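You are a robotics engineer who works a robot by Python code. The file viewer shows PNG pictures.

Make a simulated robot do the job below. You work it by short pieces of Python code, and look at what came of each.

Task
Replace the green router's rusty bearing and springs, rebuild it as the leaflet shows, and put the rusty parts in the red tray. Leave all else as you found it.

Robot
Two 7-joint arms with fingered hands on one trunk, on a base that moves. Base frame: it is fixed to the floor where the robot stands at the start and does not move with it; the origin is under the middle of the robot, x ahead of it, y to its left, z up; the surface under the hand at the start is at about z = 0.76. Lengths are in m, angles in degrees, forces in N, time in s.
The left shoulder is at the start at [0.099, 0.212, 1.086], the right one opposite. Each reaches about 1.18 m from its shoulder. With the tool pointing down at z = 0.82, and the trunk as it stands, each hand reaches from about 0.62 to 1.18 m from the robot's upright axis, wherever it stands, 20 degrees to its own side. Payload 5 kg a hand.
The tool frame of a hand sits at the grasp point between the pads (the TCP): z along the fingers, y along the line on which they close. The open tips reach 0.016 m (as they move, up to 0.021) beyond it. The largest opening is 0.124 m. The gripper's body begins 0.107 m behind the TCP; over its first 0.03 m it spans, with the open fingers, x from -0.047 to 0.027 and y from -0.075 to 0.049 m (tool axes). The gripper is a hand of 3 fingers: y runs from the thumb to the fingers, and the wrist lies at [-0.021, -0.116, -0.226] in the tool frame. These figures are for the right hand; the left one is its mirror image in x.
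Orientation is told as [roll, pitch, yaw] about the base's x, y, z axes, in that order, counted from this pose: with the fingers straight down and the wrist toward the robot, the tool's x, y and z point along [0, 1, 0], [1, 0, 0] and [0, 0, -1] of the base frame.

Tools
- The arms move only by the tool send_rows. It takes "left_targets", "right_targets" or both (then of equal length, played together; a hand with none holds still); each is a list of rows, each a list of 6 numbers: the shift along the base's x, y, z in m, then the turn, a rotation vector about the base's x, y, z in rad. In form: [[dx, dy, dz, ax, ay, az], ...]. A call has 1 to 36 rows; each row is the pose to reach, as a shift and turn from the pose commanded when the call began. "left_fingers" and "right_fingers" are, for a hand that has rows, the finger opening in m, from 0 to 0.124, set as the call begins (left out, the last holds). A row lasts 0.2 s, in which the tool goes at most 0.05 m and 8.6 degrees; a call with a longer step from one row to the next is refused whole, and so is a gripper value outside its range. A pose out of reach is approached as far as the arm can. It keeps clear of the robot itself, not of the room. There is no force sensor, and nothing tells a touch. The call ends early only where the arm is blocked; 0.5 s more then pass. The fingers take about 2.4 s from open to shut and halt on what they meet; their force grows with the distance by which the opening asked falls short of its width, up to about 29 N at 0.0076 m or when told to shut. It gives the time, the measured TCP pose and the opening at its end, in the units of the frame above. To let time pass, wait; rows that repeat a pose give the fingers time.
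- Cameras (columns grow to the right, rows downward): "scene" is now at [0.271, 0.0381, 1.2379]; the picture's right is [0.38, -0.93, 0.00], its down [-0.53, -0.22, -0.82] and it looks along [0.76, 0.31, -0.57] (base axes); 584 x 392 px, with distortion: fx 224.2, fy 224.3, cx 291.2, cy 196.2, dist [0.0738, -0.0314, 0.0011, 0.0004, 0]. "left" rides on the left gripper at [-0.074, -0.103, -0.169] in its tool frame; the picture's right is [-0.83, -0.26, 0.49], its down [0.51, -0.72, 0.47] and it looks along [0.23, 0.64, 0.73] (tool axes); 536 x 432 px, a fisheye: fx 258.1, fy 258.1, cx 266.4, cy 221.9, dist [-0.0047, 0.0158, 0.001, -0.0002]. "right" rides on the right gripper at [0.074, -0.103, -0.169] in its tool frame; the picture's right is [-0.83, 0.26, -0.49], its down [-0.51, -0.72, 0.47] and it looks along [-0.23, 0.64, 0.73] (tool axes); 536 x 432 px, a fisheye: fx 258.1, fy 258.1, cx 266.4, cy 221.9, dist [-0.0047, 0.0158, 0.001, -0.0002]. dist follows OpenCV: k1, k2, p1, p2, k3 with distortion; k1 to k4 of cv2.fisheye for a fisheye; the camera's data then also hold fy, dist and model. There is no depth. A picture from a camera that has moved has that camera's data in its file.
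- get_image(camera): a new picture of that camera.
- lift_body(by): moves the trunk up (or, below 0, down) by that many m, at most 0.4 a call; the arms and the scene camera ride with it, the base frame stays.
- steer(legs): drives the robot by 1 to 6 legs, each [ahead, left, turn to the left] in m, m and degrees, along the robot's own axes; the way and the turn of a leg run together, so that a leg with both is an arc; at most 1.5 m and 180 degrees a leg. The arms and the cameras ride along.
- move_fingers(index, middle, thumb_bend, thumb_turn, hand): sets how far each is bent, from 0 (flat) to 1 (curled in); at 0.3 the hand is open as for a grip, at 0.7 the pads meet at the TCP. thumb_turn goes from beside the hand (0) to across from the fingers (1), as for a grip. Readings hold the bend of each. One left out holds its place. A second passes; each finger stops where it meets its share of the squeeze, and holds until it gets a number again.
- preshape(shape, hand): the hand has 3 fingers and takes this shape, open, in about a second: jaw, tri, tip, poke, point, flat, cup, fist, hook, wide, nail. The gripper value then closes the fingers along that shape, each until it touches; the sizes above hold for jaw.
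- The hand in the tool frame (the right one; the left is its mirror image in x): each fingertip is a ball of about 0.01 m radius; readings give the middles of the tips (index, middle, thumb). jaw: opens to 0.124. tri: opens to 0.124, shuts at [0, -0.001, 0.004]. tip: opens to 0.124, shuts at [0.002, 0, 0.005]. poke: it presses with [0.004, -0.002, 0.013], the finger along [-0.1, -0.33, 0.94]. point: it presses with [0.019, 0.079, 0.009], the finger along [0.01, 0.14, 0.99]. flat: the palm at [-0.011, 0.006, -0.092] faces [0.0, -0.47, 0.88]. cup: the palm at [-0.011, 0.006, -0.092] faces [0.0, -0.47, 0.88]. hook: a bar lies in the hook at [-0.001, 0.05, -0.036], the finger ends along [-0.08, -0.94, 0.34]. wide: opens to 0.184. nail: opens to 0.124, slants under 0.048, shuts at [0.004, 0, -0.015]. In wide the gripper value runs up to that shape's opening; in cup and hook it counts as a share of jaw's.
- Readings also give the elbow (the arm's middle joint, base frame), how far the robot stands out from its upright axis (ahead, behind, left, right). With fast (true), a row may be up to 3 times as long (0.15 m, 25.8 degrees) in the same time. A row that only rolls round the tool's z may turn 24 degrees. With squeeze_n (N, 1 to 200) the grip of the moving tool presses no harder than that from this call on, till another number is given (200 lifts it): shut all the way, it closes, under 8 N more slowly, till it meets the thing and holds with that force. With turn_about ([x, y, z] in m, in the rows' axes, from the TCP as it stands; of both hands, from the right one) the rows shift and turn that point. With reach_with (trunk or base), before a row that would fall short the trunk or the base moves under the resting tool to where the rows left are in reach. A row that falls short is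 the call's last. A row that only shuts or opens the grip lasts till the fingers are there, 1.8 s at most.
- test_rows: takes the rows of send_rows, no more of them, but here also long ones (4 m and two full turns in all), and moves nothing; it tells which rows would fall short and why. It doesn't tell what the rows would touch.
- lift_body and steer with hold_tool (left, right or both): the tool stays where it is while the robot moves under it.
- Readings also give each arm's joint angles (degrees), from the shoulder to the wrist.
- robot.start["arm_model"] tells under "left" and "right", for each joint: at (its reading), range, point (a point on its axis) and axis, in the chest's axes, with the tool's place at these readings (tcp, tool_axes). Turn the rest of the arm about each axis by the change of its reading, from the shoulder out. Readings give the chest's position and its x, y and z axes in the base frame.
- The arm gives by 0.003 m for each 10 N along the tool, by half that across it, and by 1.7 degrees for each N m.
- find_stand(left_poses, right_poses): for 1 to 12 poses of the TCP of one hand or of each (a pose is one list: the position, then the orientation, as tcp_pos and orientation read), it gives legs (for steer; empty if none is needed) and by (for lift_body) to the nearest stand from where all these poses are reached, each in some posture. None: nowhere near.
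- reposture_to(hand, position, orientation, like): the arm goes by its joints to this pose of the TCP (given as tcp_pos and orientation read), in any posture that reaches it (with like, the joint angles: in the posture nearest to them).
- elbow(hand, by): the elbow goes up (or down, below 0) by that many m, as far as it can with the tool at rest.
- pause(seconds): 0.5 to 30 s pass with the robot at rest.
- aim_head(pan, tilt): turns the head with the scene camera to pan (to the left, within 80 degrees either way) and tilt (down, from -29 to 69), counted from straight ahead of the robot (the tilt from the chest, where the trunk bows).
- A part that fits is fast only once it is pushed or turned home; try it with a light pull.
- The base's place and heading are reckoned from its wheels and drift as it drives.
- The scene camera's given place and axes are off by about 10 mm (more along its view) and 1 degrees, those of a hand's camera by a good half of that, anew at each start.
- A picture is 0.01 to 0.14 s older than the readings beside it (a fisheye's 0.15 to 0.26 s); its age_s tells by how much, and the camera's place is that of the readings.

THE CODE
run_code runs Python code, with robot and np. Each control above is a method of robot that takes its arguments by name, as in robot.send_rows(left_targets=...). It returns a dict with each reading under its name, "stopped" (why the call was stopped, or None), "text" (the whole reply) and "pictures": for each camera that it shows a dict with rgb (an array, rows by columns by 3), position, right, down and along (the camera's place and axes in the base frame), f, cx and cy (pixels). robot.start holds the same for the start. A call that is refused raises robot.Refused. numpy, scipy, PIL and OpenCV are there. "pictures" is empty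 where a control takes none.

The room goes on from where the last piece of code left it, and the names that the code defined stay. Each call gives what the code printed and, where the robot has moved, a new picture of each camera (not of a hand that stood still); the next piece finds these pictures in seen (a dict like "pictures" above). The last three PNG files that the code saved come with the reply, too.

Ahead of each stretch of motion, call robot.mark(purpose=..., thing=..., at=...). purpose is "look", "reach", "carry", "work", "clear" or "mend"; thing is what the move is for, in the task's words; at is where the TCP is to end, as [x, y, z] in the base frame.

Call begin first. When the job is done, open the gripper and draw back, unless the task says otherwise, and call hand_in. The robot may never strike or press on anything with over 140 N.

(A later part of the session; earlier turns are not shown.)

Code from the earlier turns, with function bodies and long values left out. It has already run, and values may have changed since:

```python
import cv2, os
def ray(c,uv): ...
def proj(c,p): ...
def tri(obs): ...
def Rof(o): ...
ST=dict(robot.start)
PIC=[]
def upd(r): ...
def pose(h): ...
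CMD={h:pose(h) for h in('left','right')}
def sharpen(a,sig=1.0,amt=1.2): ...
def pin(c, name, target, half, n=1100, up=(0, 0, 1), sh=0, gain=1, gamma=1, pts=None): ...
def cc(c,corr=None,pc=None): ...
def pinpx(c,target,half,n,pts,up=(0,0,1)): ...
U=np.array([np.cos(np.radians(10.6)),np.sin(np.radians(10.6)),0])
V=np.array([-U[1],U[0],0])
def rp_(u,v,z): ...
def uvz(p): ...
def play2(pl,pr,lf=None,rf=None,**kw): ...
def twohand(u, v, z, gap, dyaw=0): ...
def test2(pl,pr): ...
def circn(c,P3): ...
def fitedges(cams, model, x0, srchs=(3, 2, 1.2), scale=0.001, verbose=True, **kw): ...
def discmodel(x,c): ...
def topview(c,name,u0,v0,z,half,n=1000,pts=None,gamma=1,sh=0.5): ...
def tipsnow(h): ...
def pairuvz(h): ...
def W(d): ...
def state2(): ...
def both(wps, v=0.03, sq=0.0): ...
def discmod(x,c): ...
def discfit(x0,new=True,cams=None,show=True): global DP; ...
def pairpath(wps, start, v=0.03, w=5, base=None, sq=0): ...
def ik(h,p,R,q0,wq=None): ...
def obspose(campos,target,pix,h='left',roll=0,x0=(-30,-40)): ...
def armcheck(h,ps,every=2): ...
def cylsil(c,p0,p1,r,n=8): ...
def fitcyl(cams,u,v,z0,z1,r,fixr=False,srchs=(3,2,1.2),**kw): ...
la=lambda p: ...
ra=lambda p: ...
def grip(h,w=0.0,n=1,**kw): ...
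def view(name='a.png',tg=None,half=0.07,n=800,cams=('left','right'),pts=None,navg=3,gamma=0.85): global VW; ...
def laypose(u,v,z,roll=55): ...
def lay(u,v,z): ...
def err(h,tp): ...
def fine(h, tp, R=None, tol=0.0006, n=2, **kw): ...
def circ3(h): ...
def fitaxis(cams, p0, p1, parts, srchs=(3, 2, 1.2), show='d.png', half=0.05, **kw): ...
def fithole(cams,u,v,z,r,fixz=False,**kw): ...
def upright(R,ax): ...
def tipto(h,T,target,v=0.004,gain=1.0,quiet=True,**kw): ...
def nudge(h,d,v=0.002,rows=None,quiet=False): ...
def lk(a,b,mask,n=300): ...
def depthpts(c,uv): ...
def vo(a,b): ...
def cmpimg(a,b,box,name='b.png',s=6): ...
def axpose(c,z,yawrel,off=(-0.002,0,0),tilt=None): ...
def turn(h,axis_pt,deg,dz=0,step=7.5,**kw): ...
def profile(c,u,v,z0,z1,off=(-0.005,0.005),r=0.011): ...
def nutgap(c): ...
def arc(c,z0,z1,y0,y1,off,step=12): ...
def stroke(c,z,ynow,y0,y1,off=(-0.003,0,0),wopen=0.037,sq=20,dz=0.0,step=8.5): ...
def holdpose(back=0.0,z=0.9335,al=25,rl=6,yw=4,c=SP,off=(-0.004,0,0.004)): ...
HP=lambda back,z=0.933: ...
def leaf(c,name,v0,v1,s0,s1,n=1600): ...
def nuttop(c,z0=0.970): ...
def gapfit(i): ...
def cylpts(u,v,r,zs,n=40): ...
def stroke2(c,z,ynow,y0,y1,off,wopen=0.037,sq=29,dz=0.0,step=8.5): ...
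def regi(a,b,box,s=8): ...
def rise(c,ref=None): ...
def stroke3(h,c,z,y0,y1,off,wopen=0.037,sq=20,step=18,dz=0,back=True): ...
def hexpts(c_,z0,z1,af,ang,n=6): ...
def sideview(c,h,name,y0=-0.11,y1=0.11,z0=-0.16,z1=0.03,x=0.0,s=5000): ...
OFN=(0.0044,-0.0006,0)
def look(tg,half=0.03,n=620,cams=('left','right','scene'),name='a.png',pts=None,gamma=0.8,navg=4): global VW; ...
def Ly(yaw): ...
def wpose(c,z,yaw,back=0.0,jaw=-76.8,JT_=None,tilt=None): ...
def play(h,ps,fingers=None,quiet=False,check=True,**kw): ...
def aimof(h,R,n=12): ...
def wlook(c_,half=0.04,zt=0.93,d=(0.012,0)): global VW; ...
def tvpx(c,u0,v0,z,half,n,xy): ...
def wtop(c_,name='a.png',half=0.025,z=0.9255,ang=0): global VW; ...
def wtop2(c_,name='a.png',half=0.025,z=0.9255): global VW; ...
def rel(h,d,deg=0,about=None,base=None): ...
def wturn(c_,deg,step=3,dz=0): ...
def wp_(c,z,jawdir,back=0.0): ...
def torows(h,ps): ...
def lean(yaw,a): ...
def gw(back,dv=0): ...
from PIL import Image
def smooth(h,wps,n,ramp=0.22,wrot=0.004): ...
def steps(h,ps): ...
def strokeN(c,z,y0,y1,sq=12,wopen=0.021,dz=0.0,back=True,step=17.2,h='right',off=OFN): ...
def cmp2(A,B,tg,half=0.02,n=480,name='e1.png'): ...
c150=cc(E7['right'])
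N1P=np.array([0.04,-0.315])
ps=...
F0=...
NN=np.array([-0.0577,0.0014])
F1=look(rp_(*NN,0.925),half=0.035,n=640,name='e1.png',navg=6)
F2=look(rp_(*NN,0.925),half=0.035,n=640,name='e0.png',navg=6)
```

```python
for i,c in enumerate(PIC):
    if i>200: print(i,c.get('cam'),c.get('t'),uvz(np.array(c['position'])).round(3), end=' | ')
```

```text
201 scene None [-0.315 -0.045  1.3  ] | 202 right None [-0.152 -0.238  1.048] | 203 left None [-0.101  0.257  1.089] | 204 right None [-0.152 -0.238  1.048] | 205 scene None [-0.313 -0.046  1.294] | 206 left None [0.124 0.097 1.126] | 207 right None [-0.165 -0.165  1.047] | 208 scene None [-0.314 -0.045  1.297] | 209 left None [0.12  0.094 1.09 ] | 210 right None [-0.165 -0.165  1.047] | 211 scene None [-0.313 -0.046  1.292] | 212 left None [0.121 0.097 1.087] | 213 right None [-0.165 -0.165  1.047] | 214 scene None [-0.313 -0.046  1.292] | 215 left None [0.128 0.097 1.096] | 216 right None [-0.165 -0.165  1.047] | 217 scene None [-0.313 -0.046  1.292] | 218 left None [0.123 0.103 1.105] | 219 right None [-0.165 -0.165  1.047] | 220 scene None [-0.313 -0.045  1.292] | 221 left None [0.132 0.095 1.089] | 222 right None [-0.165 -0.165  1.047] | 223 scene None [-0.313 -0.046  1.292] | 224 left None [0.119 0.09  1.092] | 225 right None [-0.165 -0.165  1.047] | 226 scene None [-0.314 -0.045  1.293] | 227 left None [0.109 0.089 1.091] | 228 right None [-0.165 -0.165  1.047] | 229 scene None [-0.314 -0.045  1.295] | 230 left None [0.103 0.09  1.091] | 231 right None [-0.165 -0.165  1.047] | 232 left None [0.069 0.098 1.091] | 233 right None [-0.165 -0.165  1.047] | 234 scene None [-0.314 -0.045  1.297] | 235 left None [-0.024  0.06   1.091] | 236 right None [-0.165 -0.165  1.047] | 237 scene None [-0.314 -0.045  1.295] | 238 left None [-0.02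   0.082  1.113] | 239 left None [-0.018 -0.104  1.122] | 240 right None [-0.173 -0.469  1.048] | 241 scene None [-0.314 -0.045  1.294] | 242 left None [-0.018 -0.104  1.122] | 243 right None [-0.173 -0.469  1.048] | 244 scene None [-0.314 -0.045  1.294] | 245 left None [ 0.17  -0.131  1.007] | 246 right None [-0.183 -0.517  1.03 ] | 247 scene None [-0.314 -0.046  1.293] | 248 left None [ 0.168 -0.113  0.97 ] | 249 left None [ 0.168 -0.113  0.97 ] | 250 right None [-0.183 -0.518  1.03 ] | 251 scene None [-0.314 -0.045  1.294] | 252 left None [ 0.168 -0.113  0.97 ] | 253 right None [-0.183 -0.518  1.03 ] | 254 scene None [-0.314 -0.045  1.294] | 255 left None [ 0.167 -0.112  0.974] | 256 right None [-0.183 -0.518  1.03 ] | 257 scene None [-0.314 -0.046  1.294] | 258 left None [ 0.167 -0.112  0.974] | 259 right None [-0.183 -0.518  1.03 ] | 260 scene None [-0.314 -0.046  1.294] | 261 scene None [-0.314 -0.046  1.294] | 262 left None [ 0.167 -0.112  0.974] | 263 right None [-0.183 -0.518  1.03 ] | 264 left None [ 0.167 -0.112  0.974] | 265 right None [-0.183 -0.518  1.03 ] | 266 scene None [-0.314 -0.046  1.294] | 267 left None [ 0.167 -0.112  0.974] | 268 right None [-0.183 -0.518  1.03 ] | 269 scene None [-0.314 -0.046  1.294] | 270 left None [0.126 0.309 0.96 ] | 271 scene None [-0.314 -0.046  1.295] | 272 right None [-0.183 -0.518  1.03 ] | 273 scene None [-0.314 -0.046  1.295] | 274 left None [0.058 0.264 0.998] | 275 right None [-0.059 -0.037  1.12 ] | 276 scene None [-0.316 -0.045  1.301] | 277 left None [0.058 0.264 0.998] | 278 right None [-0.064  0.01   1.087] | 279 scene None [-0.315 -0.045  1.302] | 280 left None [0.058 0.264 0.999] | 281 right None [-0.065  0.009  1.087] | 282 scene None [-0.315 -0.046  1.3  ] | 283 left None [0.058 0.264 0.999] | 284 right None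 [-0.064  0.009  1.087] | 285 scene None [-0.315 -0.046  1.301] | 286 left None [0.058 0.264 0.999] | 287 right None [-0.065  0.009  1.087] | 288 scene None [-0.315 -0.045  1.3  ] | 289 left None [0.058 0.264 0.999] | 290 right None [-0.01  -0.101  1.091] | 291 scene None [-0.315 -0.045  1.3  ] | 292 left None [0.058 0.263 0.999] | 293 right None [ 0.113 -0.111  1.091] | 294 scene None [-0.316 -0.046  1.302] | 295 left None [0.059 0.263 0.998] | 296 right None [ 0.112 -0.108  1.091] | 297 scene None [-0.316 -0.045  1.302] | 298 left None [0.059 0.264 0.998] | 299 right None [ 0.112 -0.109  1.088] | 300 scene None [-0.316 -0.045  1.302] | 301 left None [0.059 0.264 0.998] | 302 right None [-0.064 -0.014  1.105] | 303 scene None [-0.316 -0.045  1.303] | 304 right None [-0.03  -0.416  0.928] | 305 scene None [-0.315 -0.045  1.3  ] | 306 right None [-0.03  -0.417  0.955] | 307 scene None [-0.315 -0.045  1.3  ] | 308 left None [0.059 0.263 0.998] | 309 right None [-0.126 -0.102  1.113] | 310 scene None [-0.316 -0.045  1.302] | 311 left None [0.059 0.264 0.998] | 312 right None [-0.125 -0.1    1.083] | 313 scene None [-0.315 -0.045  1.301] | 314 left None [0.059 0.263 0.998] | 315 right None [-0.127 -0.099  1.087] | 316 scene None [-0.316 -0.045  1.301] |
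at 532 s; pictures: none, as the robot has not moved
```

```python
for i in range(188,240):
    c=PIC[i]
    if c['cam']=='left': s=c['st']; print(i,s['clock'],uvz(np.array(s['left_tcp_pos'])).round(4),s['left_orientation'],s['left_gripper_width'],s['left_fingertips'])
def tcpof(c,h): s=c['st']; return np.array(s[h+'_tcp_pos'],float),Rof(s[h+'_orientation'])
ims=[]
for i in (207,213,233,236):
    p,R=tcpof(PIC[i],'left'); ims.append(pin(cc(PIC[i]),None,p-R[:,2]*0.005,0.05,480,sh=0.8,gamma=0.8))
ims2=[]
for i in (203,206,232,238):
    p,R=tcpof(PIC[i],'left'); ims2.append(pin(cc(PIC[i]),None,p-R[:,2]*0.005,0.04,480,sh=0.8,gamma=0.8))
Image.fromarray(np.vstack([np.hstack(ims),np.hstack(ims2)])).save('e1.png')
```

```text
190 333.3 [0.0245 0.4964 0.8293] [0.3, 0.0, 32.5] 0.1109 [[-0.0013, 0.0699, 0.0023], [0.0126, -0.0036, -0.0504], [-0.0004, -0.072, 0.0016]]
192 333.3 [0.0245 0.4964 0.8293] [0.3, 0.0, 32.5] 0.1109 [[-0.0013, 0.0699, 0.0023], [0.0126, -0.0036, -0.0504], [-0.0004, -0.072, 0.0016]]
193 348.7 [0.0229 0.4999 0.769 ] [0.3, 0.1, 33.4] 0.0252 [[-0.0052, 0.0221, -0.0141], [0.0118, -0.0041, -0.0568], [-0.0031, -0.0235, -0.0165]]
195 349.6 [0.0239 0.5013 0.756 ] [0.3, 0.2, 33.4] 0.0249 [[-0.0052, 0.0221, -0.0141], [0.0117, -0.0041, -0.0563], [-0.0031, -0.0235, -0.0165]]
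196 351.8 [0.023  0.4996 0.7558] [0.3, 0.1, 33.4] 0.0048 [[-0.0062, 0.011, -0.0132], [0.012, -0.004, -0.0641], [-0.0037, -0.0167, -0.0161]]
197 353.5 [0.0229 0.4999 0.7852] [0.3, 0.1, 33.5] 0.0031 [[-0.0067, 0.0111, -0.0129], [0.0118, -0.0034, -0.0692], [-0.0037, -0.0167, -0.0161]]
200 355.5 [0.023  0.4999 0.7852] [0.3, 0.1, 33.5] 0.0025 [[-0.0067, 0.0111, -0.0129], [0.0118, -0.0025, -0.0702], [-0.0032, -0.0152, -0.0156]]
203 357.9 [-0.0275  0.3614  0.9212] [-0.1, 0.1, 30.5] 0.0029 [[-0.0075, 0.0107, -0.0137], [0.0125, -0.003, -0.0713], [-0.0032, -0.0152, -0.0156]]
206 362.7 [ 0.1731 -0.0189  0.958 ] [0.0, 0.2, -92.5] 0.0027 [[-0.0075, 0.0107, -0.0137], [0.0125, -0.003, -0.0713], [-0.0031, -0.0161, -0.0156]]
209 364.3 [ 0.1698 -0.0219  0.9217] [-0.1, 0.0, -92.5] 0.0026 [[-0.0084, 0.0101, -0.0137], [0.0125, -0.003, -0.0713], [-0.0034, -0.0166, -0.0149]]
212 365.2 [ 0.1716 -0.0218  0.9215] [0.0, 0.0, -92.5] 0.0031 [[-0.0063, 0.0099, -0.0147], [0.0113, -0.0038, -0.0683], [-0.0047, -0.0176, -0.0147]]
215 366.7 [ 0.177  -0.0192  0.9272] [0.1, 0.0, -92.5] 0.0028 [[-0.006, 0.0112, -0.014], [0.0128, -0.0034, -0.0667], [-0.0041, -0.0162, -0.0161]]
218 367.8 [ 0.1747 -0.0125  0.9372] [0.2, 0.0, -92.4] 0.0021 [[-0.0073, 0.0111, -0.0136], [0.0131, -0.0018, -0.0679], [-0.0041, -0.0155, -0.0162]]
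221 369.7 [ 0.1675 -0.026   0.9207] [-0.1, 0.3, -99.3] 0.0007 [[-0.007, 0.0098, -0.0125], [0.0135, -0.0031, -0.0712], [-0.0021, -0.0147, -0.0146]]
224 371.0 [ 0.1694 -0.0262  0.9219] [-0.2, 0.2, -92.0] 0.0007 [[-0.0068, 0.0111, -0.0128], [0.0135, -0.0031, -0.0712], [-0.0021, -0.0147, -0.0146]]
227 372.5 [ 0.1612 -0.0281  0.9212] [-0.1, 0.2, -92.2] 0.0007 [[-0.0072, 0.0103, -0.0134], [0.0135, -0.0031, -0.0712], [-0.0021, -0.0147, -0.0146]]
230 373.7 [ 0.1531 -0.028   0.9221] [0.0, 0.2, -92.2] 0.0011 [[-0.006, 0.0114, -0.0129], [0.0135, -0.0031, -0.0712], [-0.0028, -0.0158, -0.0143]]
232 375.4 [0.157  0.0057 0.9233] [0.1, 0.1, -72.2] 0.0011 [[-0.006, 0.0114, -0.0129], [0.0135, -0.0031, -0.0712], [-0.0028, -0.0158, -0.0143]]
235 378.4 [0.0983 0.0919 0.921 ] [-0.2, 0.0, -9.8] 0.0012 [[-0.006, 0.0114, -0.0129], [0.0136, -0.0017, -0.0708], [-0.0029, -0.0157, -0.0155]]
238 380.5 [0.1033 0.1137 0.9454] [0.1, 0.1, -10.7] 0.0013 [[-0.0066, 0.0105, -0.014], [0.0136, -0.0017, -0.0708], [-0.0052, -0.0163, -0.0155]]
239 387.9 [-0.1428 -0.0883  0.9548] [0.1, 0.1, 148.0] 0.0 [[-0.0072, 0.005, -0.0151], [0.0133, -0.0031, -0.0685], [0.0002, -0.0088, -0.0169]]
at 532 s; pictures: e1.png
```

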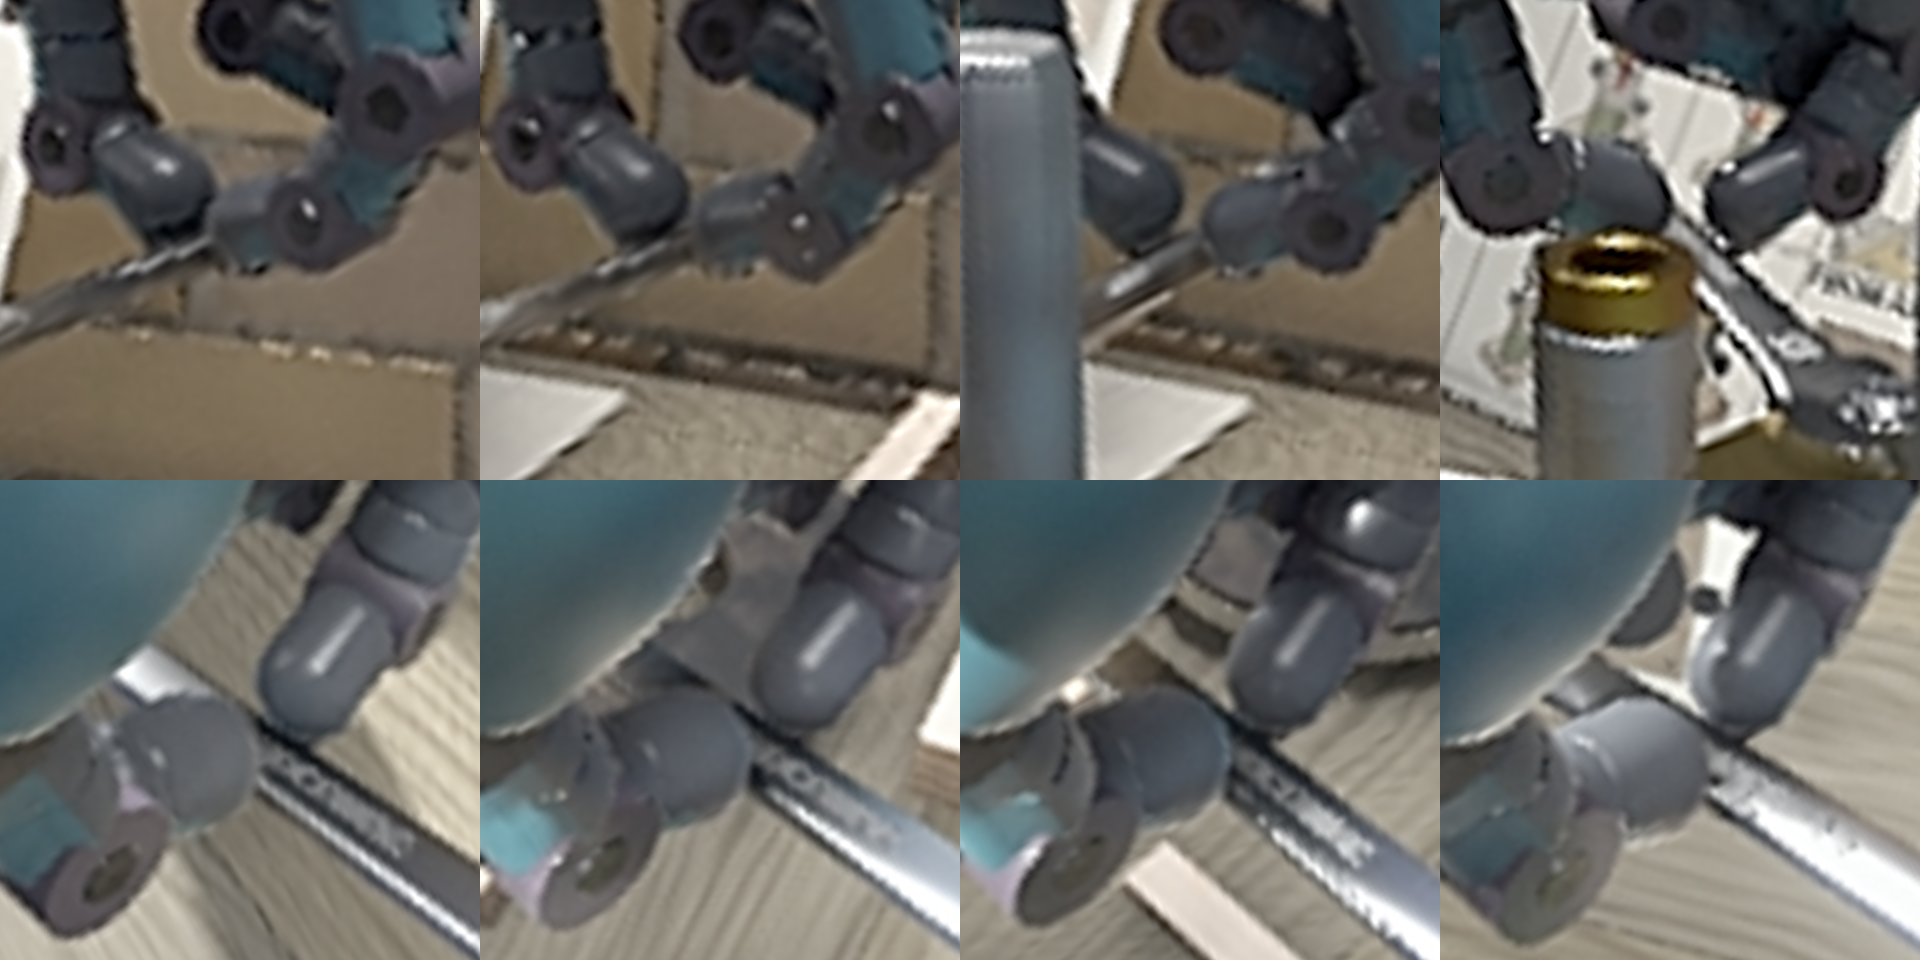

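```python
def onplane(c,px,p0,n):
    d=ray(c,px); return c['position']+d*((p0-c['position'])@n)/(d@n)
az=np.radians(96); sl=np.radians(17.7)
ax_=np.cos(sl)*(np.cos(az)*U+np.sin(az)*V)+np.array([0,0,np.sin(sl)]); nn_=np.cross(np.cross(ax_,[0,0,1.]),ax_); nn_/=np.linalg.norm(nn_)
p0=rp_(0.0845,-0.088,0.791)+0.0022*nn_
def tv2p(x,y): 
    X=rp_(0.09+0.1-0.2*y/949,-0.11+0.1-0.2*x/949,0.787); return onplane(c150,proj(c150,X),p0,nn_)
A=[tv2p(*q) for q in [(300,(482+552)/2),(400,(467+535)/2),(550,(450+513)/2),(650,(440+500)/2),(750,(430+488)/2)]]
print(np.array([uvz(a) for a in A]).round(4)); J=tv2p(128,551); print('jaw',uvz(J),'ring',uvz(tv2p(812,446)))
A=np.array(A); d=np.linalg.svd(A-A.mean(0))[2][0]; d*=np.sign(d@ax_); print(np.degrees(np.arctan2(d@V,d@U)),np.degrees(np.arcsin(d[2])))
Jl=A.mean(0)+d*((J-A.mean(0))@d); PINCH=Jl-0.085*d; print('pinch',uvz(PINCH),'jaw off',(J-Jl)@np.cross([0,0,1],d))
RP_=lean(np.degrees(np.arctan2(d@V,d@U))+90-360,-17.7); PT=np.array([-0.005,-0.002,-0.0075])
def gp(back,d_=(0,0,0)): return PINCH-RP_@(PT+[0,0,back])+RP_@np.array(d_),RP_
PARKR=(rp_(-0.01,-0.42,0.96),Rof([0,-38,62]))
pl=smooth('left',[(rp_(0.155,0.05,0.85),lean(-125,-4)),(rp_(0.145,-0.07,0.85),lean(-160,-13)),gp(0.05),gp(0.018)],19,ramp=0.25)
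pr=smooth('right',[axpose(NN,0.955,90,OFN),axpose((-0.075,-0.08),0.975,85,OFN),(rp_(-0.05,-0.27,0.97),Rof([0,-18,75])),PARKR],16,ramp=0.25)
print(steps('left',pl),steps('right',pr)); armcheck('left',pl,4); test2(pl,pr)
```

```text
[[ 0.0819 -0.0741  0.7978]
 [ 0.0847 -0.0943  0.7913]
 [ 0.0882 -0.1265  0.781 ]
 [ 0.0903 -0.1492  0.7737]
 [ 0.0924 -0.1731  0.766 ]]
jaw [ 0.0762 -0.0415  0.8083] ring [ 0.0951 -0.1886  0.761 ]
95.95463479689693 17.699994798213716
pinch [ 0.0873 -0.1218  0.7825] jaw off 0.0025870836379892105
(np.float64(0.033), np.float64(6.5)) (np.float64(0.045), np.float64(5.7))
[ 125.   70. -103.  104.  121.  -58.  -63.] 0.0 elb [-0.17  0.55  1.14] wr [0.16 0.27 1.06] tcp [0.13 0.15 0.83]
[ 125.   57. -101.   94.  127.  -70.  -75.] 0.0 elb [-0.09  0.48  1.15] wr [0.23 0.18 1.07] tcp [0.15 0.09 0.85]
[ 124.   40. -101.   83.  129.  -86.  -88.] 0.0 elb [-0.01  0.36  1.15] wr [0.27 0.03 1.07] tcp [ 0.15 -0.    0.85]
[ 124.   24. -102.   75.  128.  -99.  -98.] 0.0 elb [0.03 0.23 1.14] wr [ 0.27 -0.13  1.06] tcp [ 0.14 -0.09  0.85]
[ 122.   17. -105.   77.  125. -100.  -99.] 0.0 elb [0.03 0.18 1.13] wr [ 0.21 -0.21  1.01] tcp [ 0.09 -0.14  0.8 ]
[ 121.   18. -105.   77.  124.  -99. -100.] 0.0 elb [0.03 0.18 1.12] wr [ 0.21 -0.21  1.  ] tcp [ 0.09 -0.13  0.79]
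19 every row is in reach
left fingertips at the last pose, as now bent (base frame): [[0.649, 0.033, 0.788], [0.655, 0.012, 0.781], [0.679, 0.034, 0.787]]
right fingertips at the last pose, as now bent (base frame): [[0.621, -0.268, 0.983], [0.616, -0.315, 1.005], [0.611, -0.294, 0.965]]
at 532 s; pictures: scene
```

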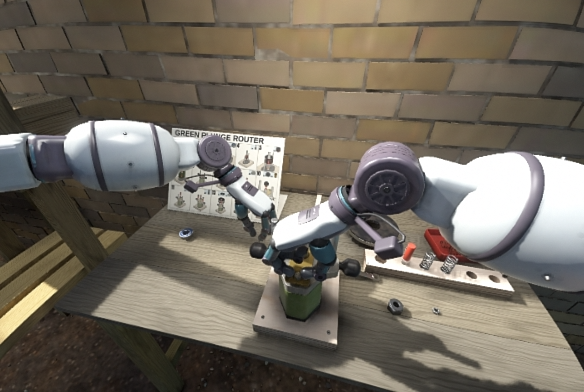

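```python
robot.mark(purpose='reach',thing='spanner',at=[float(x) for x in pl[-1][0]])
upd(robot.preshape(shape='nail',hand='left'))
play2(pl,pr,lf=0.024)
print(ST['left_fingertips'])
G0=look(PINCH+[0,0,0.008],half=0.04,n=640,name='e0.png',navg=6,pts=np.array([PINCH+d*t for t in (-0.03,-0.02,-0.01,0,0.01,0.02,0.03)]+list(tipsnow('left')[[0,2]])))
```

```text
left [0.6642, 0.0264, 0.7894] [-17.9, 0.2, -163.4] w 0.0247 q [121.2, 17.7, -105.0, 77.3, 123.6, -99.1, -99.6] elb [0.5523, 0.3228, 1.1138] t 537.1  
right [0.625, -0.2744, 0.9602] [-0.3, -38.0, 62.3] w 0.0195 q [84.9, 86.9, -60.3, 118.9, 155.8, -30.8, -77.8] elb [0.1447, -0.6871, 1.1226] t 537.1  
[[-0.0047, 0.0219, -0.0148], [0.0128, -0.004, -0.0573], [-0.0025, -0.0233, -0.0171]]
at 537 s; pictures: scene, right, left, e0.png
```

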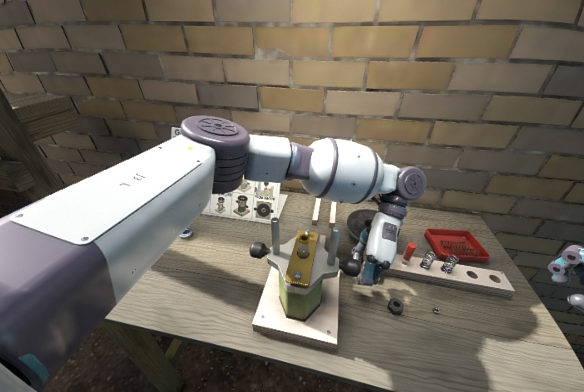

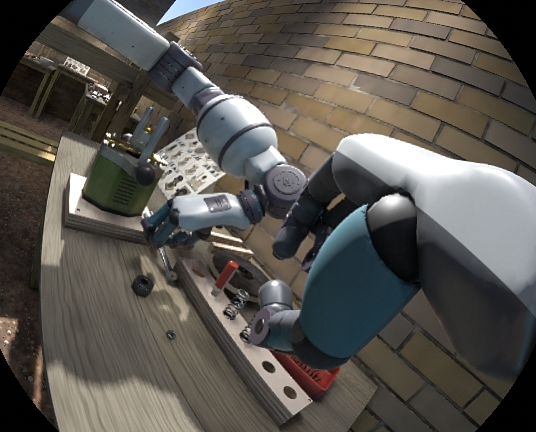

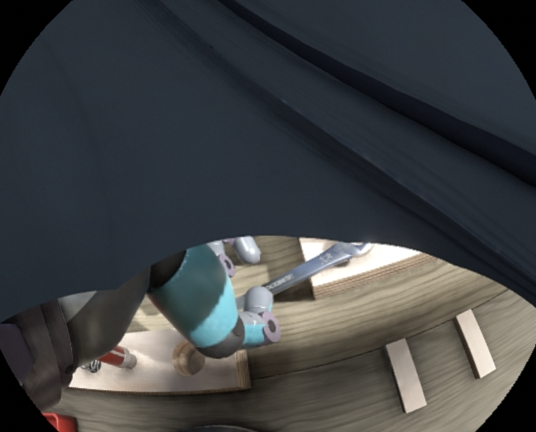

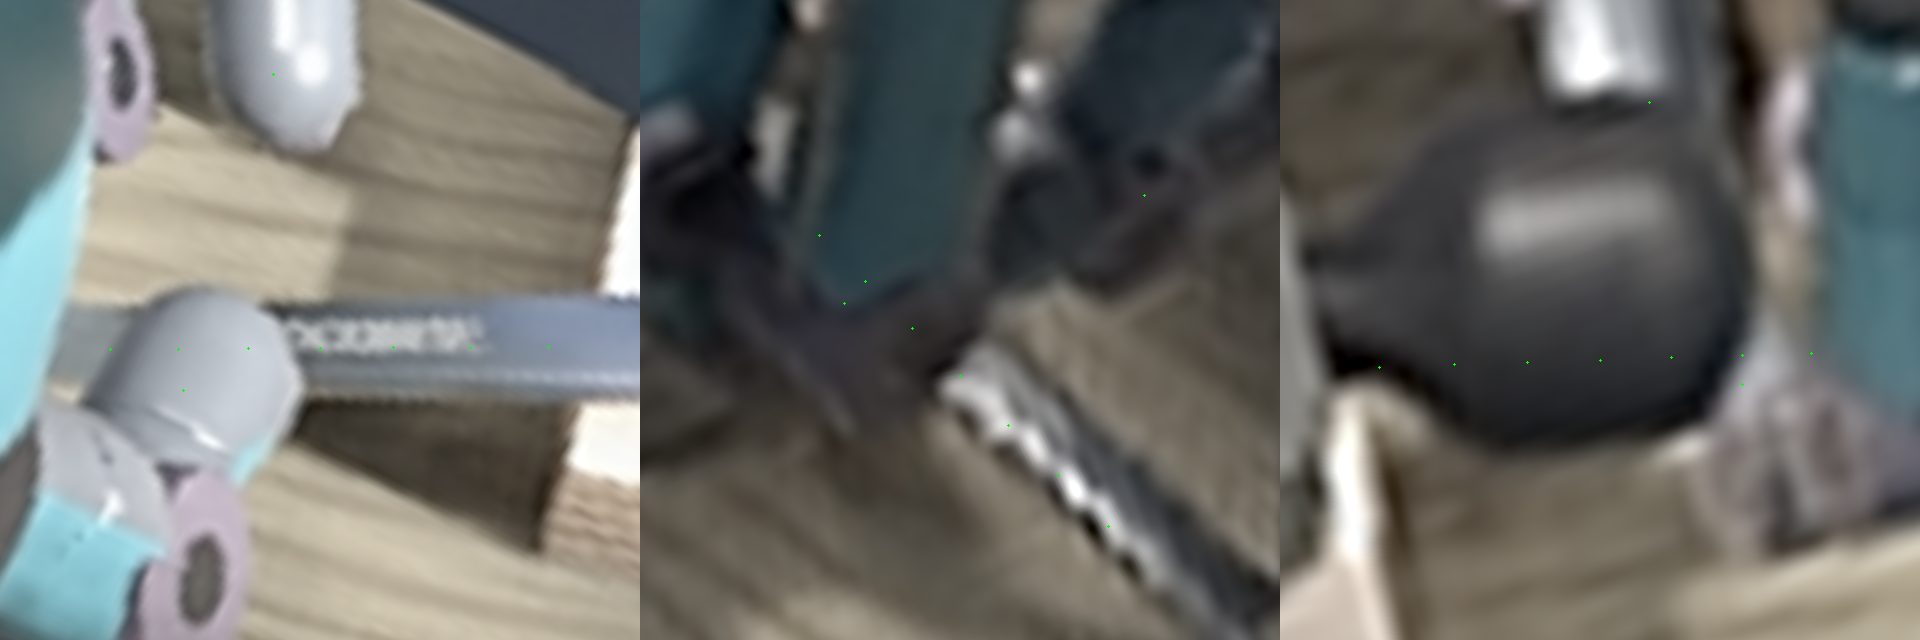

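```python
print(((pose('left')[0]-CMD['left'][0])*1000).round(1))
robot.mark(purpose='reach',thing='spanner',at=[float(x) for x in gp(0)[0]])
play('left',[gp(0.011),gp(0.004),gp(0)],quiet=True)
print(((pose('left')[0]-CMD['left'][0])*1000).round(1))
grip('left',0,n=1,squeeze_n=6)
G1=look(PINCH+[0,0,0.004],half=0.04,n=640,name='e0.png',navg=6,pts=np.array([PINCH+d*t for t in (-0.03,-0.02,-0.01,0,0.01,0.02,0.03)]))
```

```text
[-1.4 -2.3 -1.6]
[-0.3 -1.4  1.6]
left [0.6632, 0.0328, 0.7756] [-17.8, 0.4, -163.4] w 0.0066 q [120.5, 18.0, -105.9, 77.3, 123.0, -98.1, -100.3] elb [0.5516, 0.3294, 1.1105] t 539.5  
[[-0.006, 0.0108, -0.0149], [0.0128, -0.0049, -0.0642], [-0.0032, -0.0167, -0.0173]] give [-0.8 -1.1  1.8]
at 540 s; pictures: scene, left, e0.png
```

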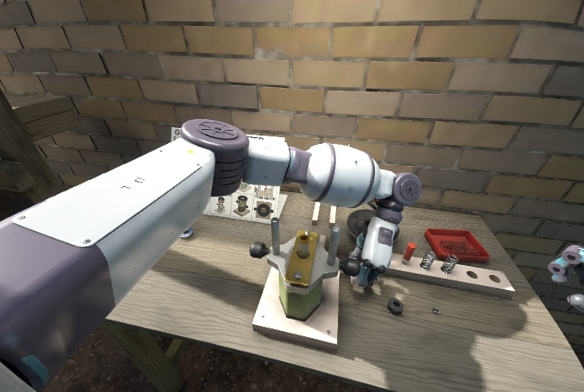

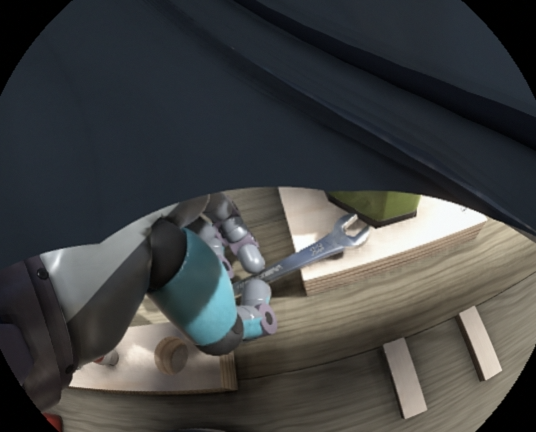

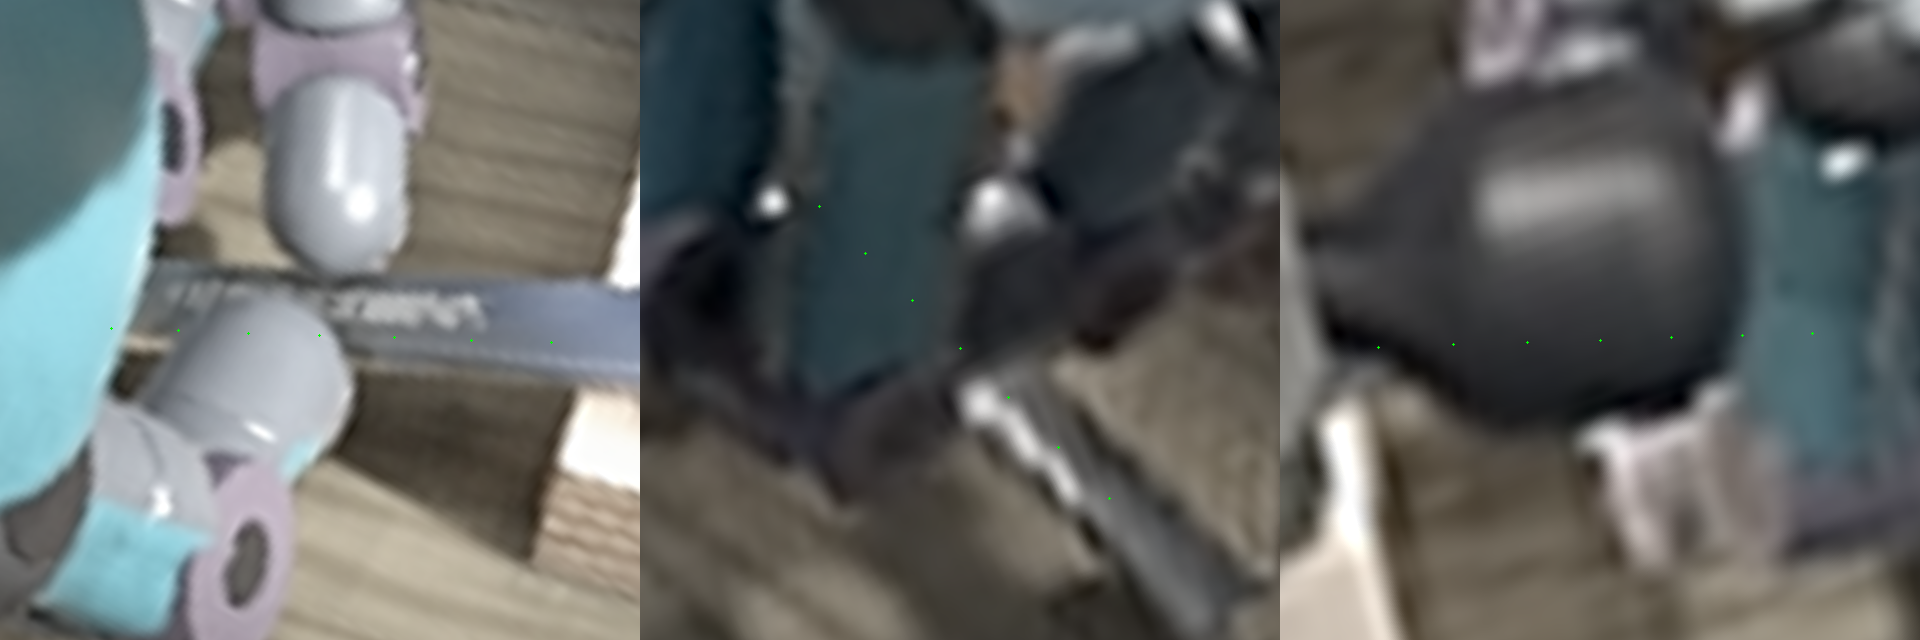

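```python
def crop(c,x0,x1,y0,y1,s=6,g=0.8):
    im=np.clip(sharpen(c['rgb'],1.0,0.6),0,255)[y0:y1,x0:x1]; im=(255*(im/255)**g).astype(np.uint8); return cv2.resize(im,None,fx=s,fy=s,interpolation=cv2.INTER_CUBIC)
Image.fromarray(np.hstack([crop(c,225,385,200,345,4) for c in (PIC[196],PIC[203],G1['left'])])).save('e1.png')
```

```text
at 540 s; pictures: e1.png
```

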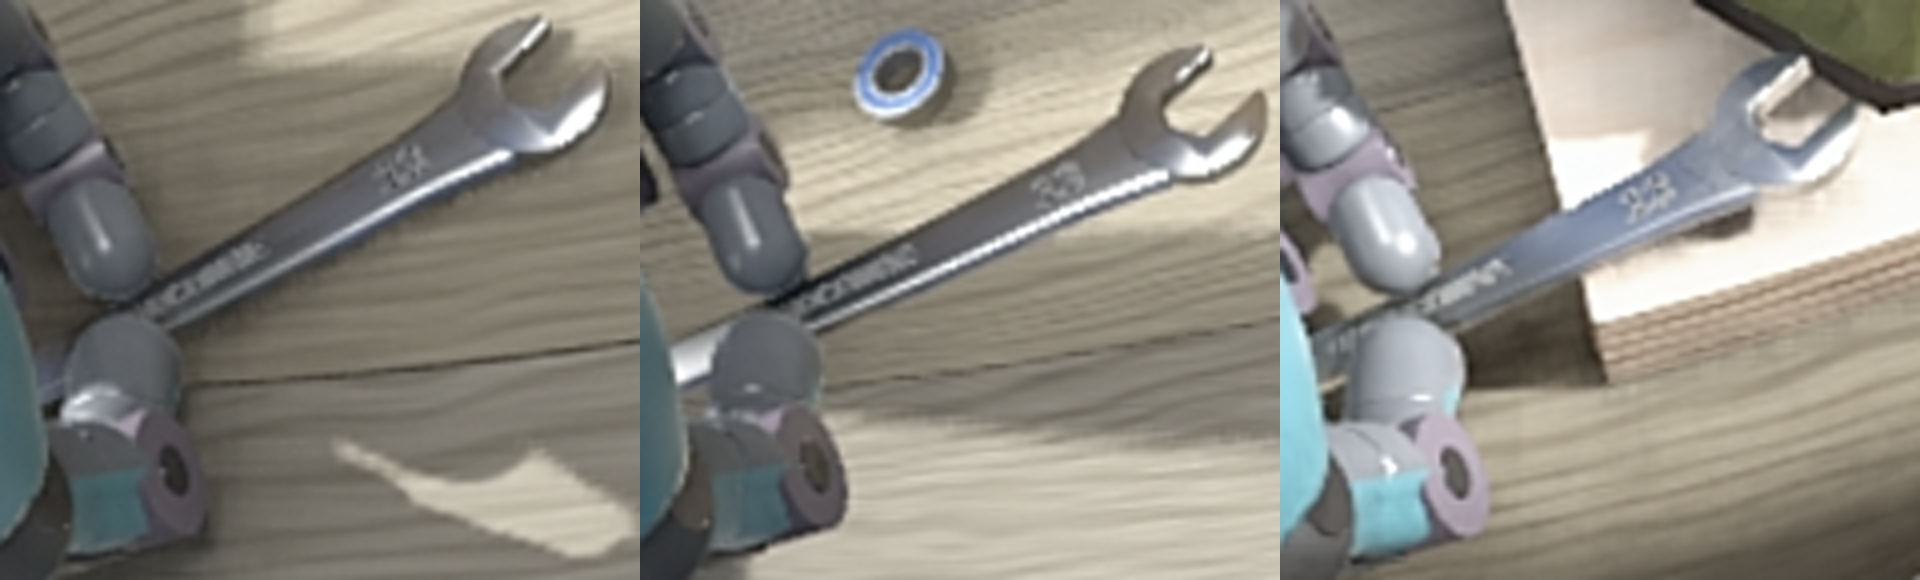

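```python
robot.mark(purpose='carry',thing='spanner',at=[float(x) for x in gp(0.025)[0]])
play('left',[gp(0.001),gp(0.005),gp(0.012),gp(0.020),gp(0.025)],fingers=0,squeeze_n=10)
print(ST['left_fingertips'])
G2=look(pose('left')[0]+[0,0,0.004],half=0.1,n=640,name='e0.png',navg=4)
Image.fromarray(np.hstack([crop(c,225,385,200,345,4) for c in (PIC[203],G1['left'],G2['left'])])).save('e1.png')
```

```text
left [0.6661, 0.0269, 0.7971] [-17.7, 0.2, -163.3] w 0.0015 q [121.4, 17.7, -104.4, 77.3, 123.7, -99.6, -99.3] elb [0.5538, 0.3237, 1.12] t 541.0  
[[-0.0065, 0.0104, -0.0139], [0.0121, -0.0035, -0.0689], [-0.0018, -0.0166, -0.0153]]
at 541 s; pictures: scene, left, e0.png, e1.png
```

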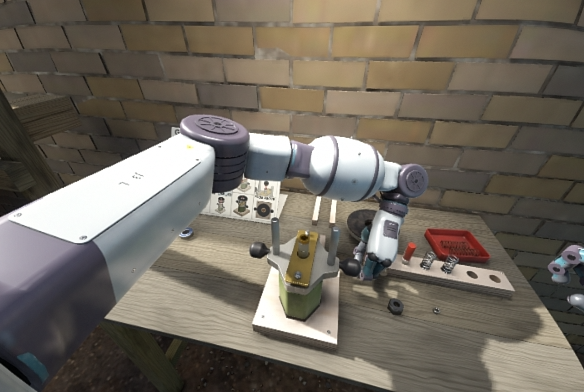

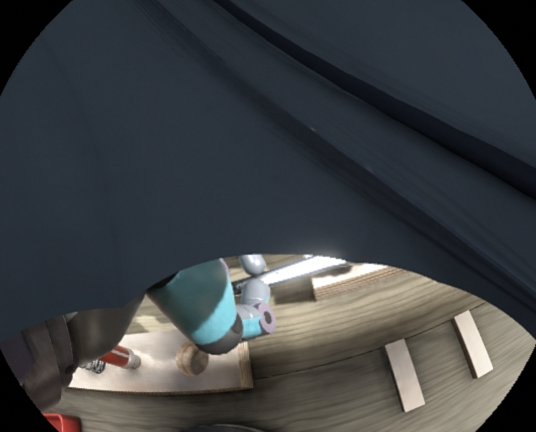

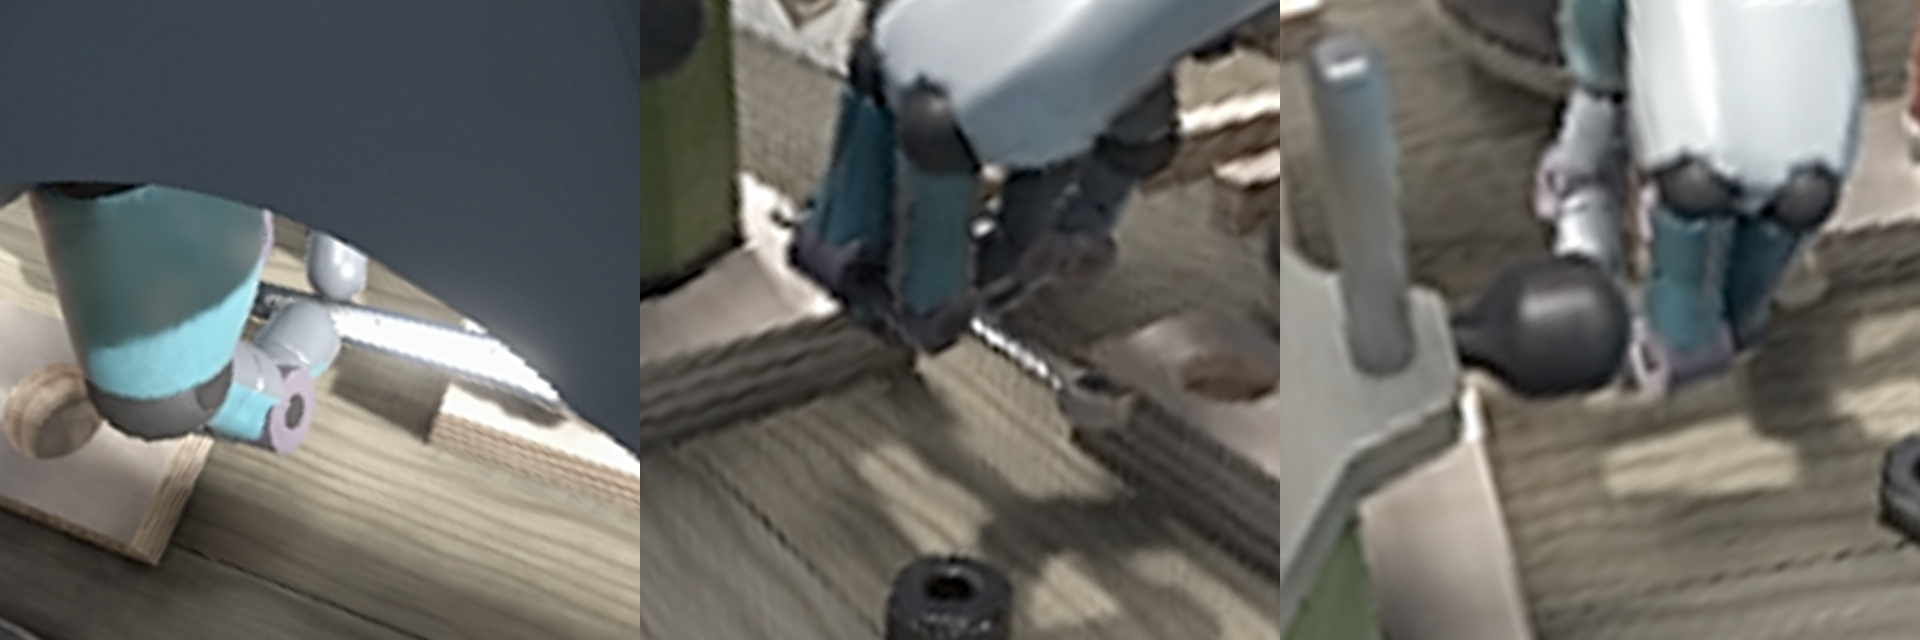

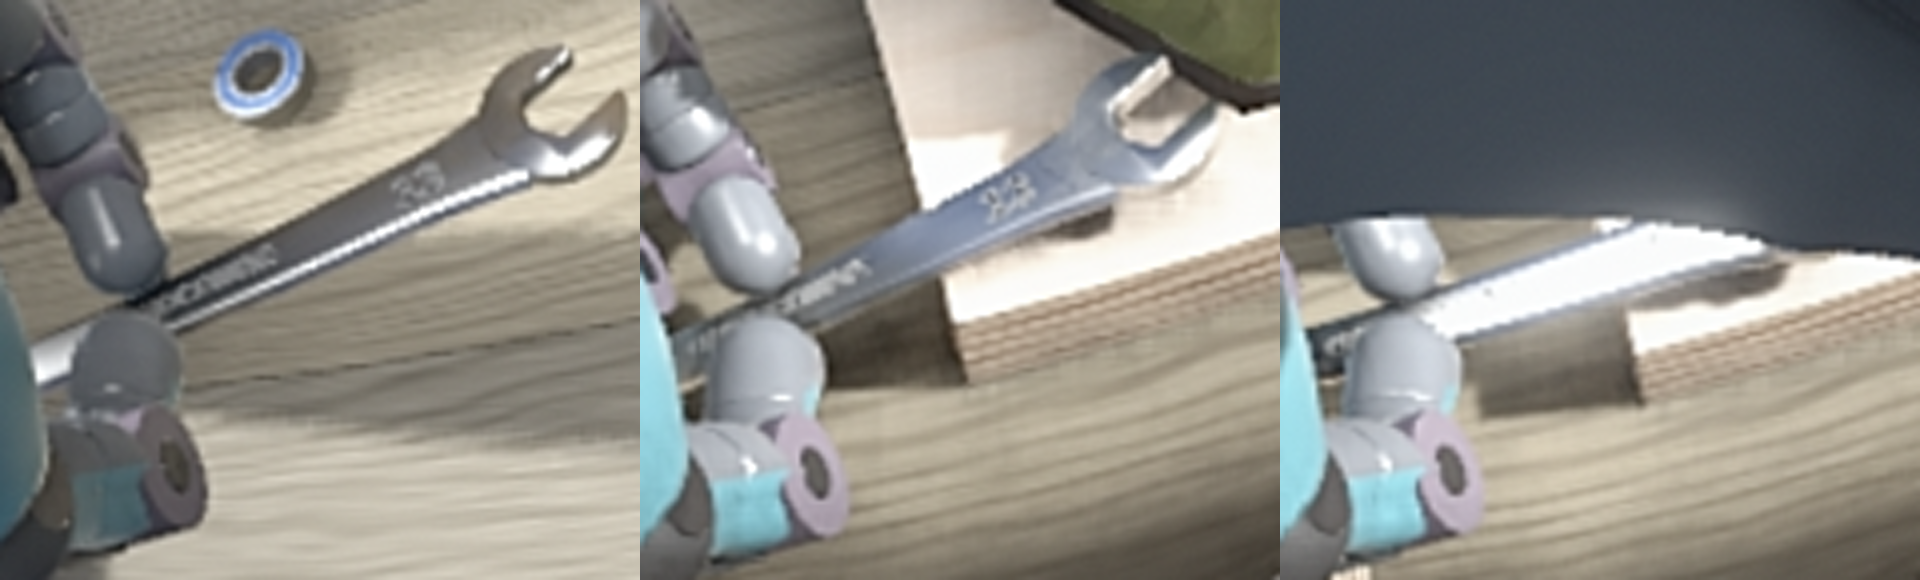

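```python
tg=pose('left')[0]+[0,0,0.004]
L_,R_,S_=[cc(G2[k]) for k in ('left','right','scene')]
ring,e=tri([(R_,pinpx(R_,tg,0.1,640,(1093-640,392))[0]),(S_,pinpx(S_,tg,0.1,640,(1802-1280,283))[0])]); print('ring',uvz(ring),e)
p,R=pose('left'); pc_=p+R@PT; dd=(pc_-ring)/np.linalg.norm(pc_-ring); print('pinch',uvz(pc_),np.degrees(np.arctan2(dd@V,dd@U)),np.degrees(np.arcsin(dd[2])))
Image.fromarray(np.hstack([pin(R_,None,tg,0.07,950,sh=0.8,gamma=0.7,pts=[pc_+t*dd for t in np.arange(-0.06,0.1,0.01)]),pin(L_,None,tg,0.07,950,sh=0.8,gamma=1.2,pts=[pc_+t*dd for t in np.arange(-0.06,0.1,0.01)])])).save('e1.png')
```

```text
ring [ 0.0863 -0.1974  0.804 ] [[-0.7, 0.3], [0.1, -0.5]]
pinch [ 0.088  -0.1291  0.8058] 88.50326220380265 1.5013914415747924
at 541 s; pictures: e1.png
```

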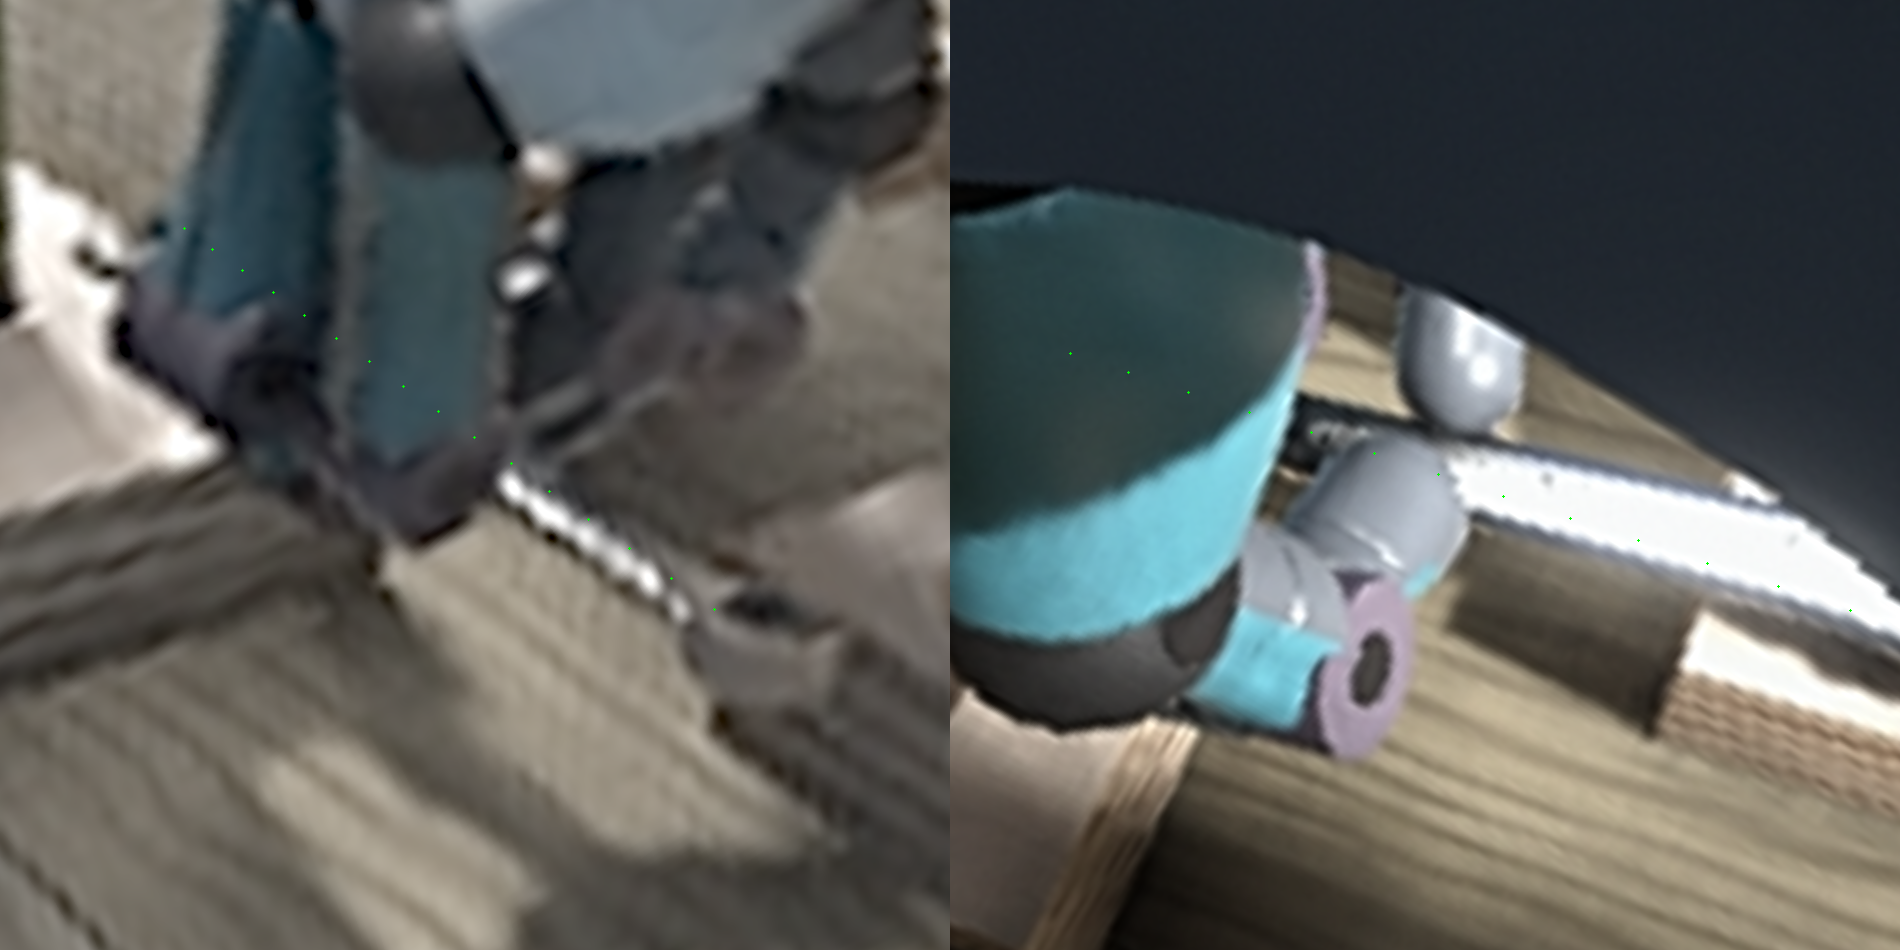

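```python
ps=smooth('left',[(rp_(0.085,-0.165,0.83),lean(-178,-16)),(rp_(0.05,-0.215,0.90),lean(-190,-14))],12,ramp=0.35)
armcheck('left',ps,3)
robot.mark(purpose='carry',thing='spanner',at=[float(x) for x in ps[-1][0]])
play('left',ps); print(ST['left_fingertips'])
tg=pose('left')[0]+[0,0,0.004]
G3=look(tg,half=0.11,n=640,name='e0.png',navg=4)
Image.fromarray(np.hstack([crop(c,225,385,200,345,4) for c in (G1['left'],G2['left'],G3['left'])])).save('e1.png')
```

```text
[ 121.   18. -104.   77.  124. -100. -100.] 0.0 elb [0.03 0.18 1.12] wr [ 0.21 -0.21  1.01] tcp [ 0.09 -0.13  0.8 ]
[ 123.   15. -103.   76.  125. -102. -101.] 0.0 elb [0.03 0.16 1.13] wr [ 0.21 -0.24  1.03] tcp [ 0.09 -0.16  0.82]
[ 125.   12. -102.   76.  125. -104. -103.] 0.0 elb [0.03 0.13 1.15] wr [ 0.19 -0.27  1.07] tcp [ 0.08 -0.19  0.86]
[ 127.   10. -100.   78.  126. -106. -104.] 0.0 elb [0.03 0.12 1.17] wr [ 0.16 -0.3   1.11] tcp [ 0.06 -0.21  0.89]
[ 127.   10. -100.   78.  126. -107. -104.] 0.0 elb [0.03 0.11 1.17] wr [ 0.15 -0.31  1.11] tcp [ 0.05 -0.22  0.9 ]
left [0.6461, -0.0604, 0.8997] [-14.0, 0.0, -179.2] w 0.0012 q [127.1, 9.7, -100.0, 78.4, 126.5, -106.3, -104.2] elb [0.5653, 0.2575, 1.1757] t 543.8  
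[[-0.0072, 0.0089, -0.0137], [0.0138, -0.0027, -0.071], [-0.0015, -0.0155, -0.0149]]
at 544 s; pictures: scene, left, e0.png, e1.png
```

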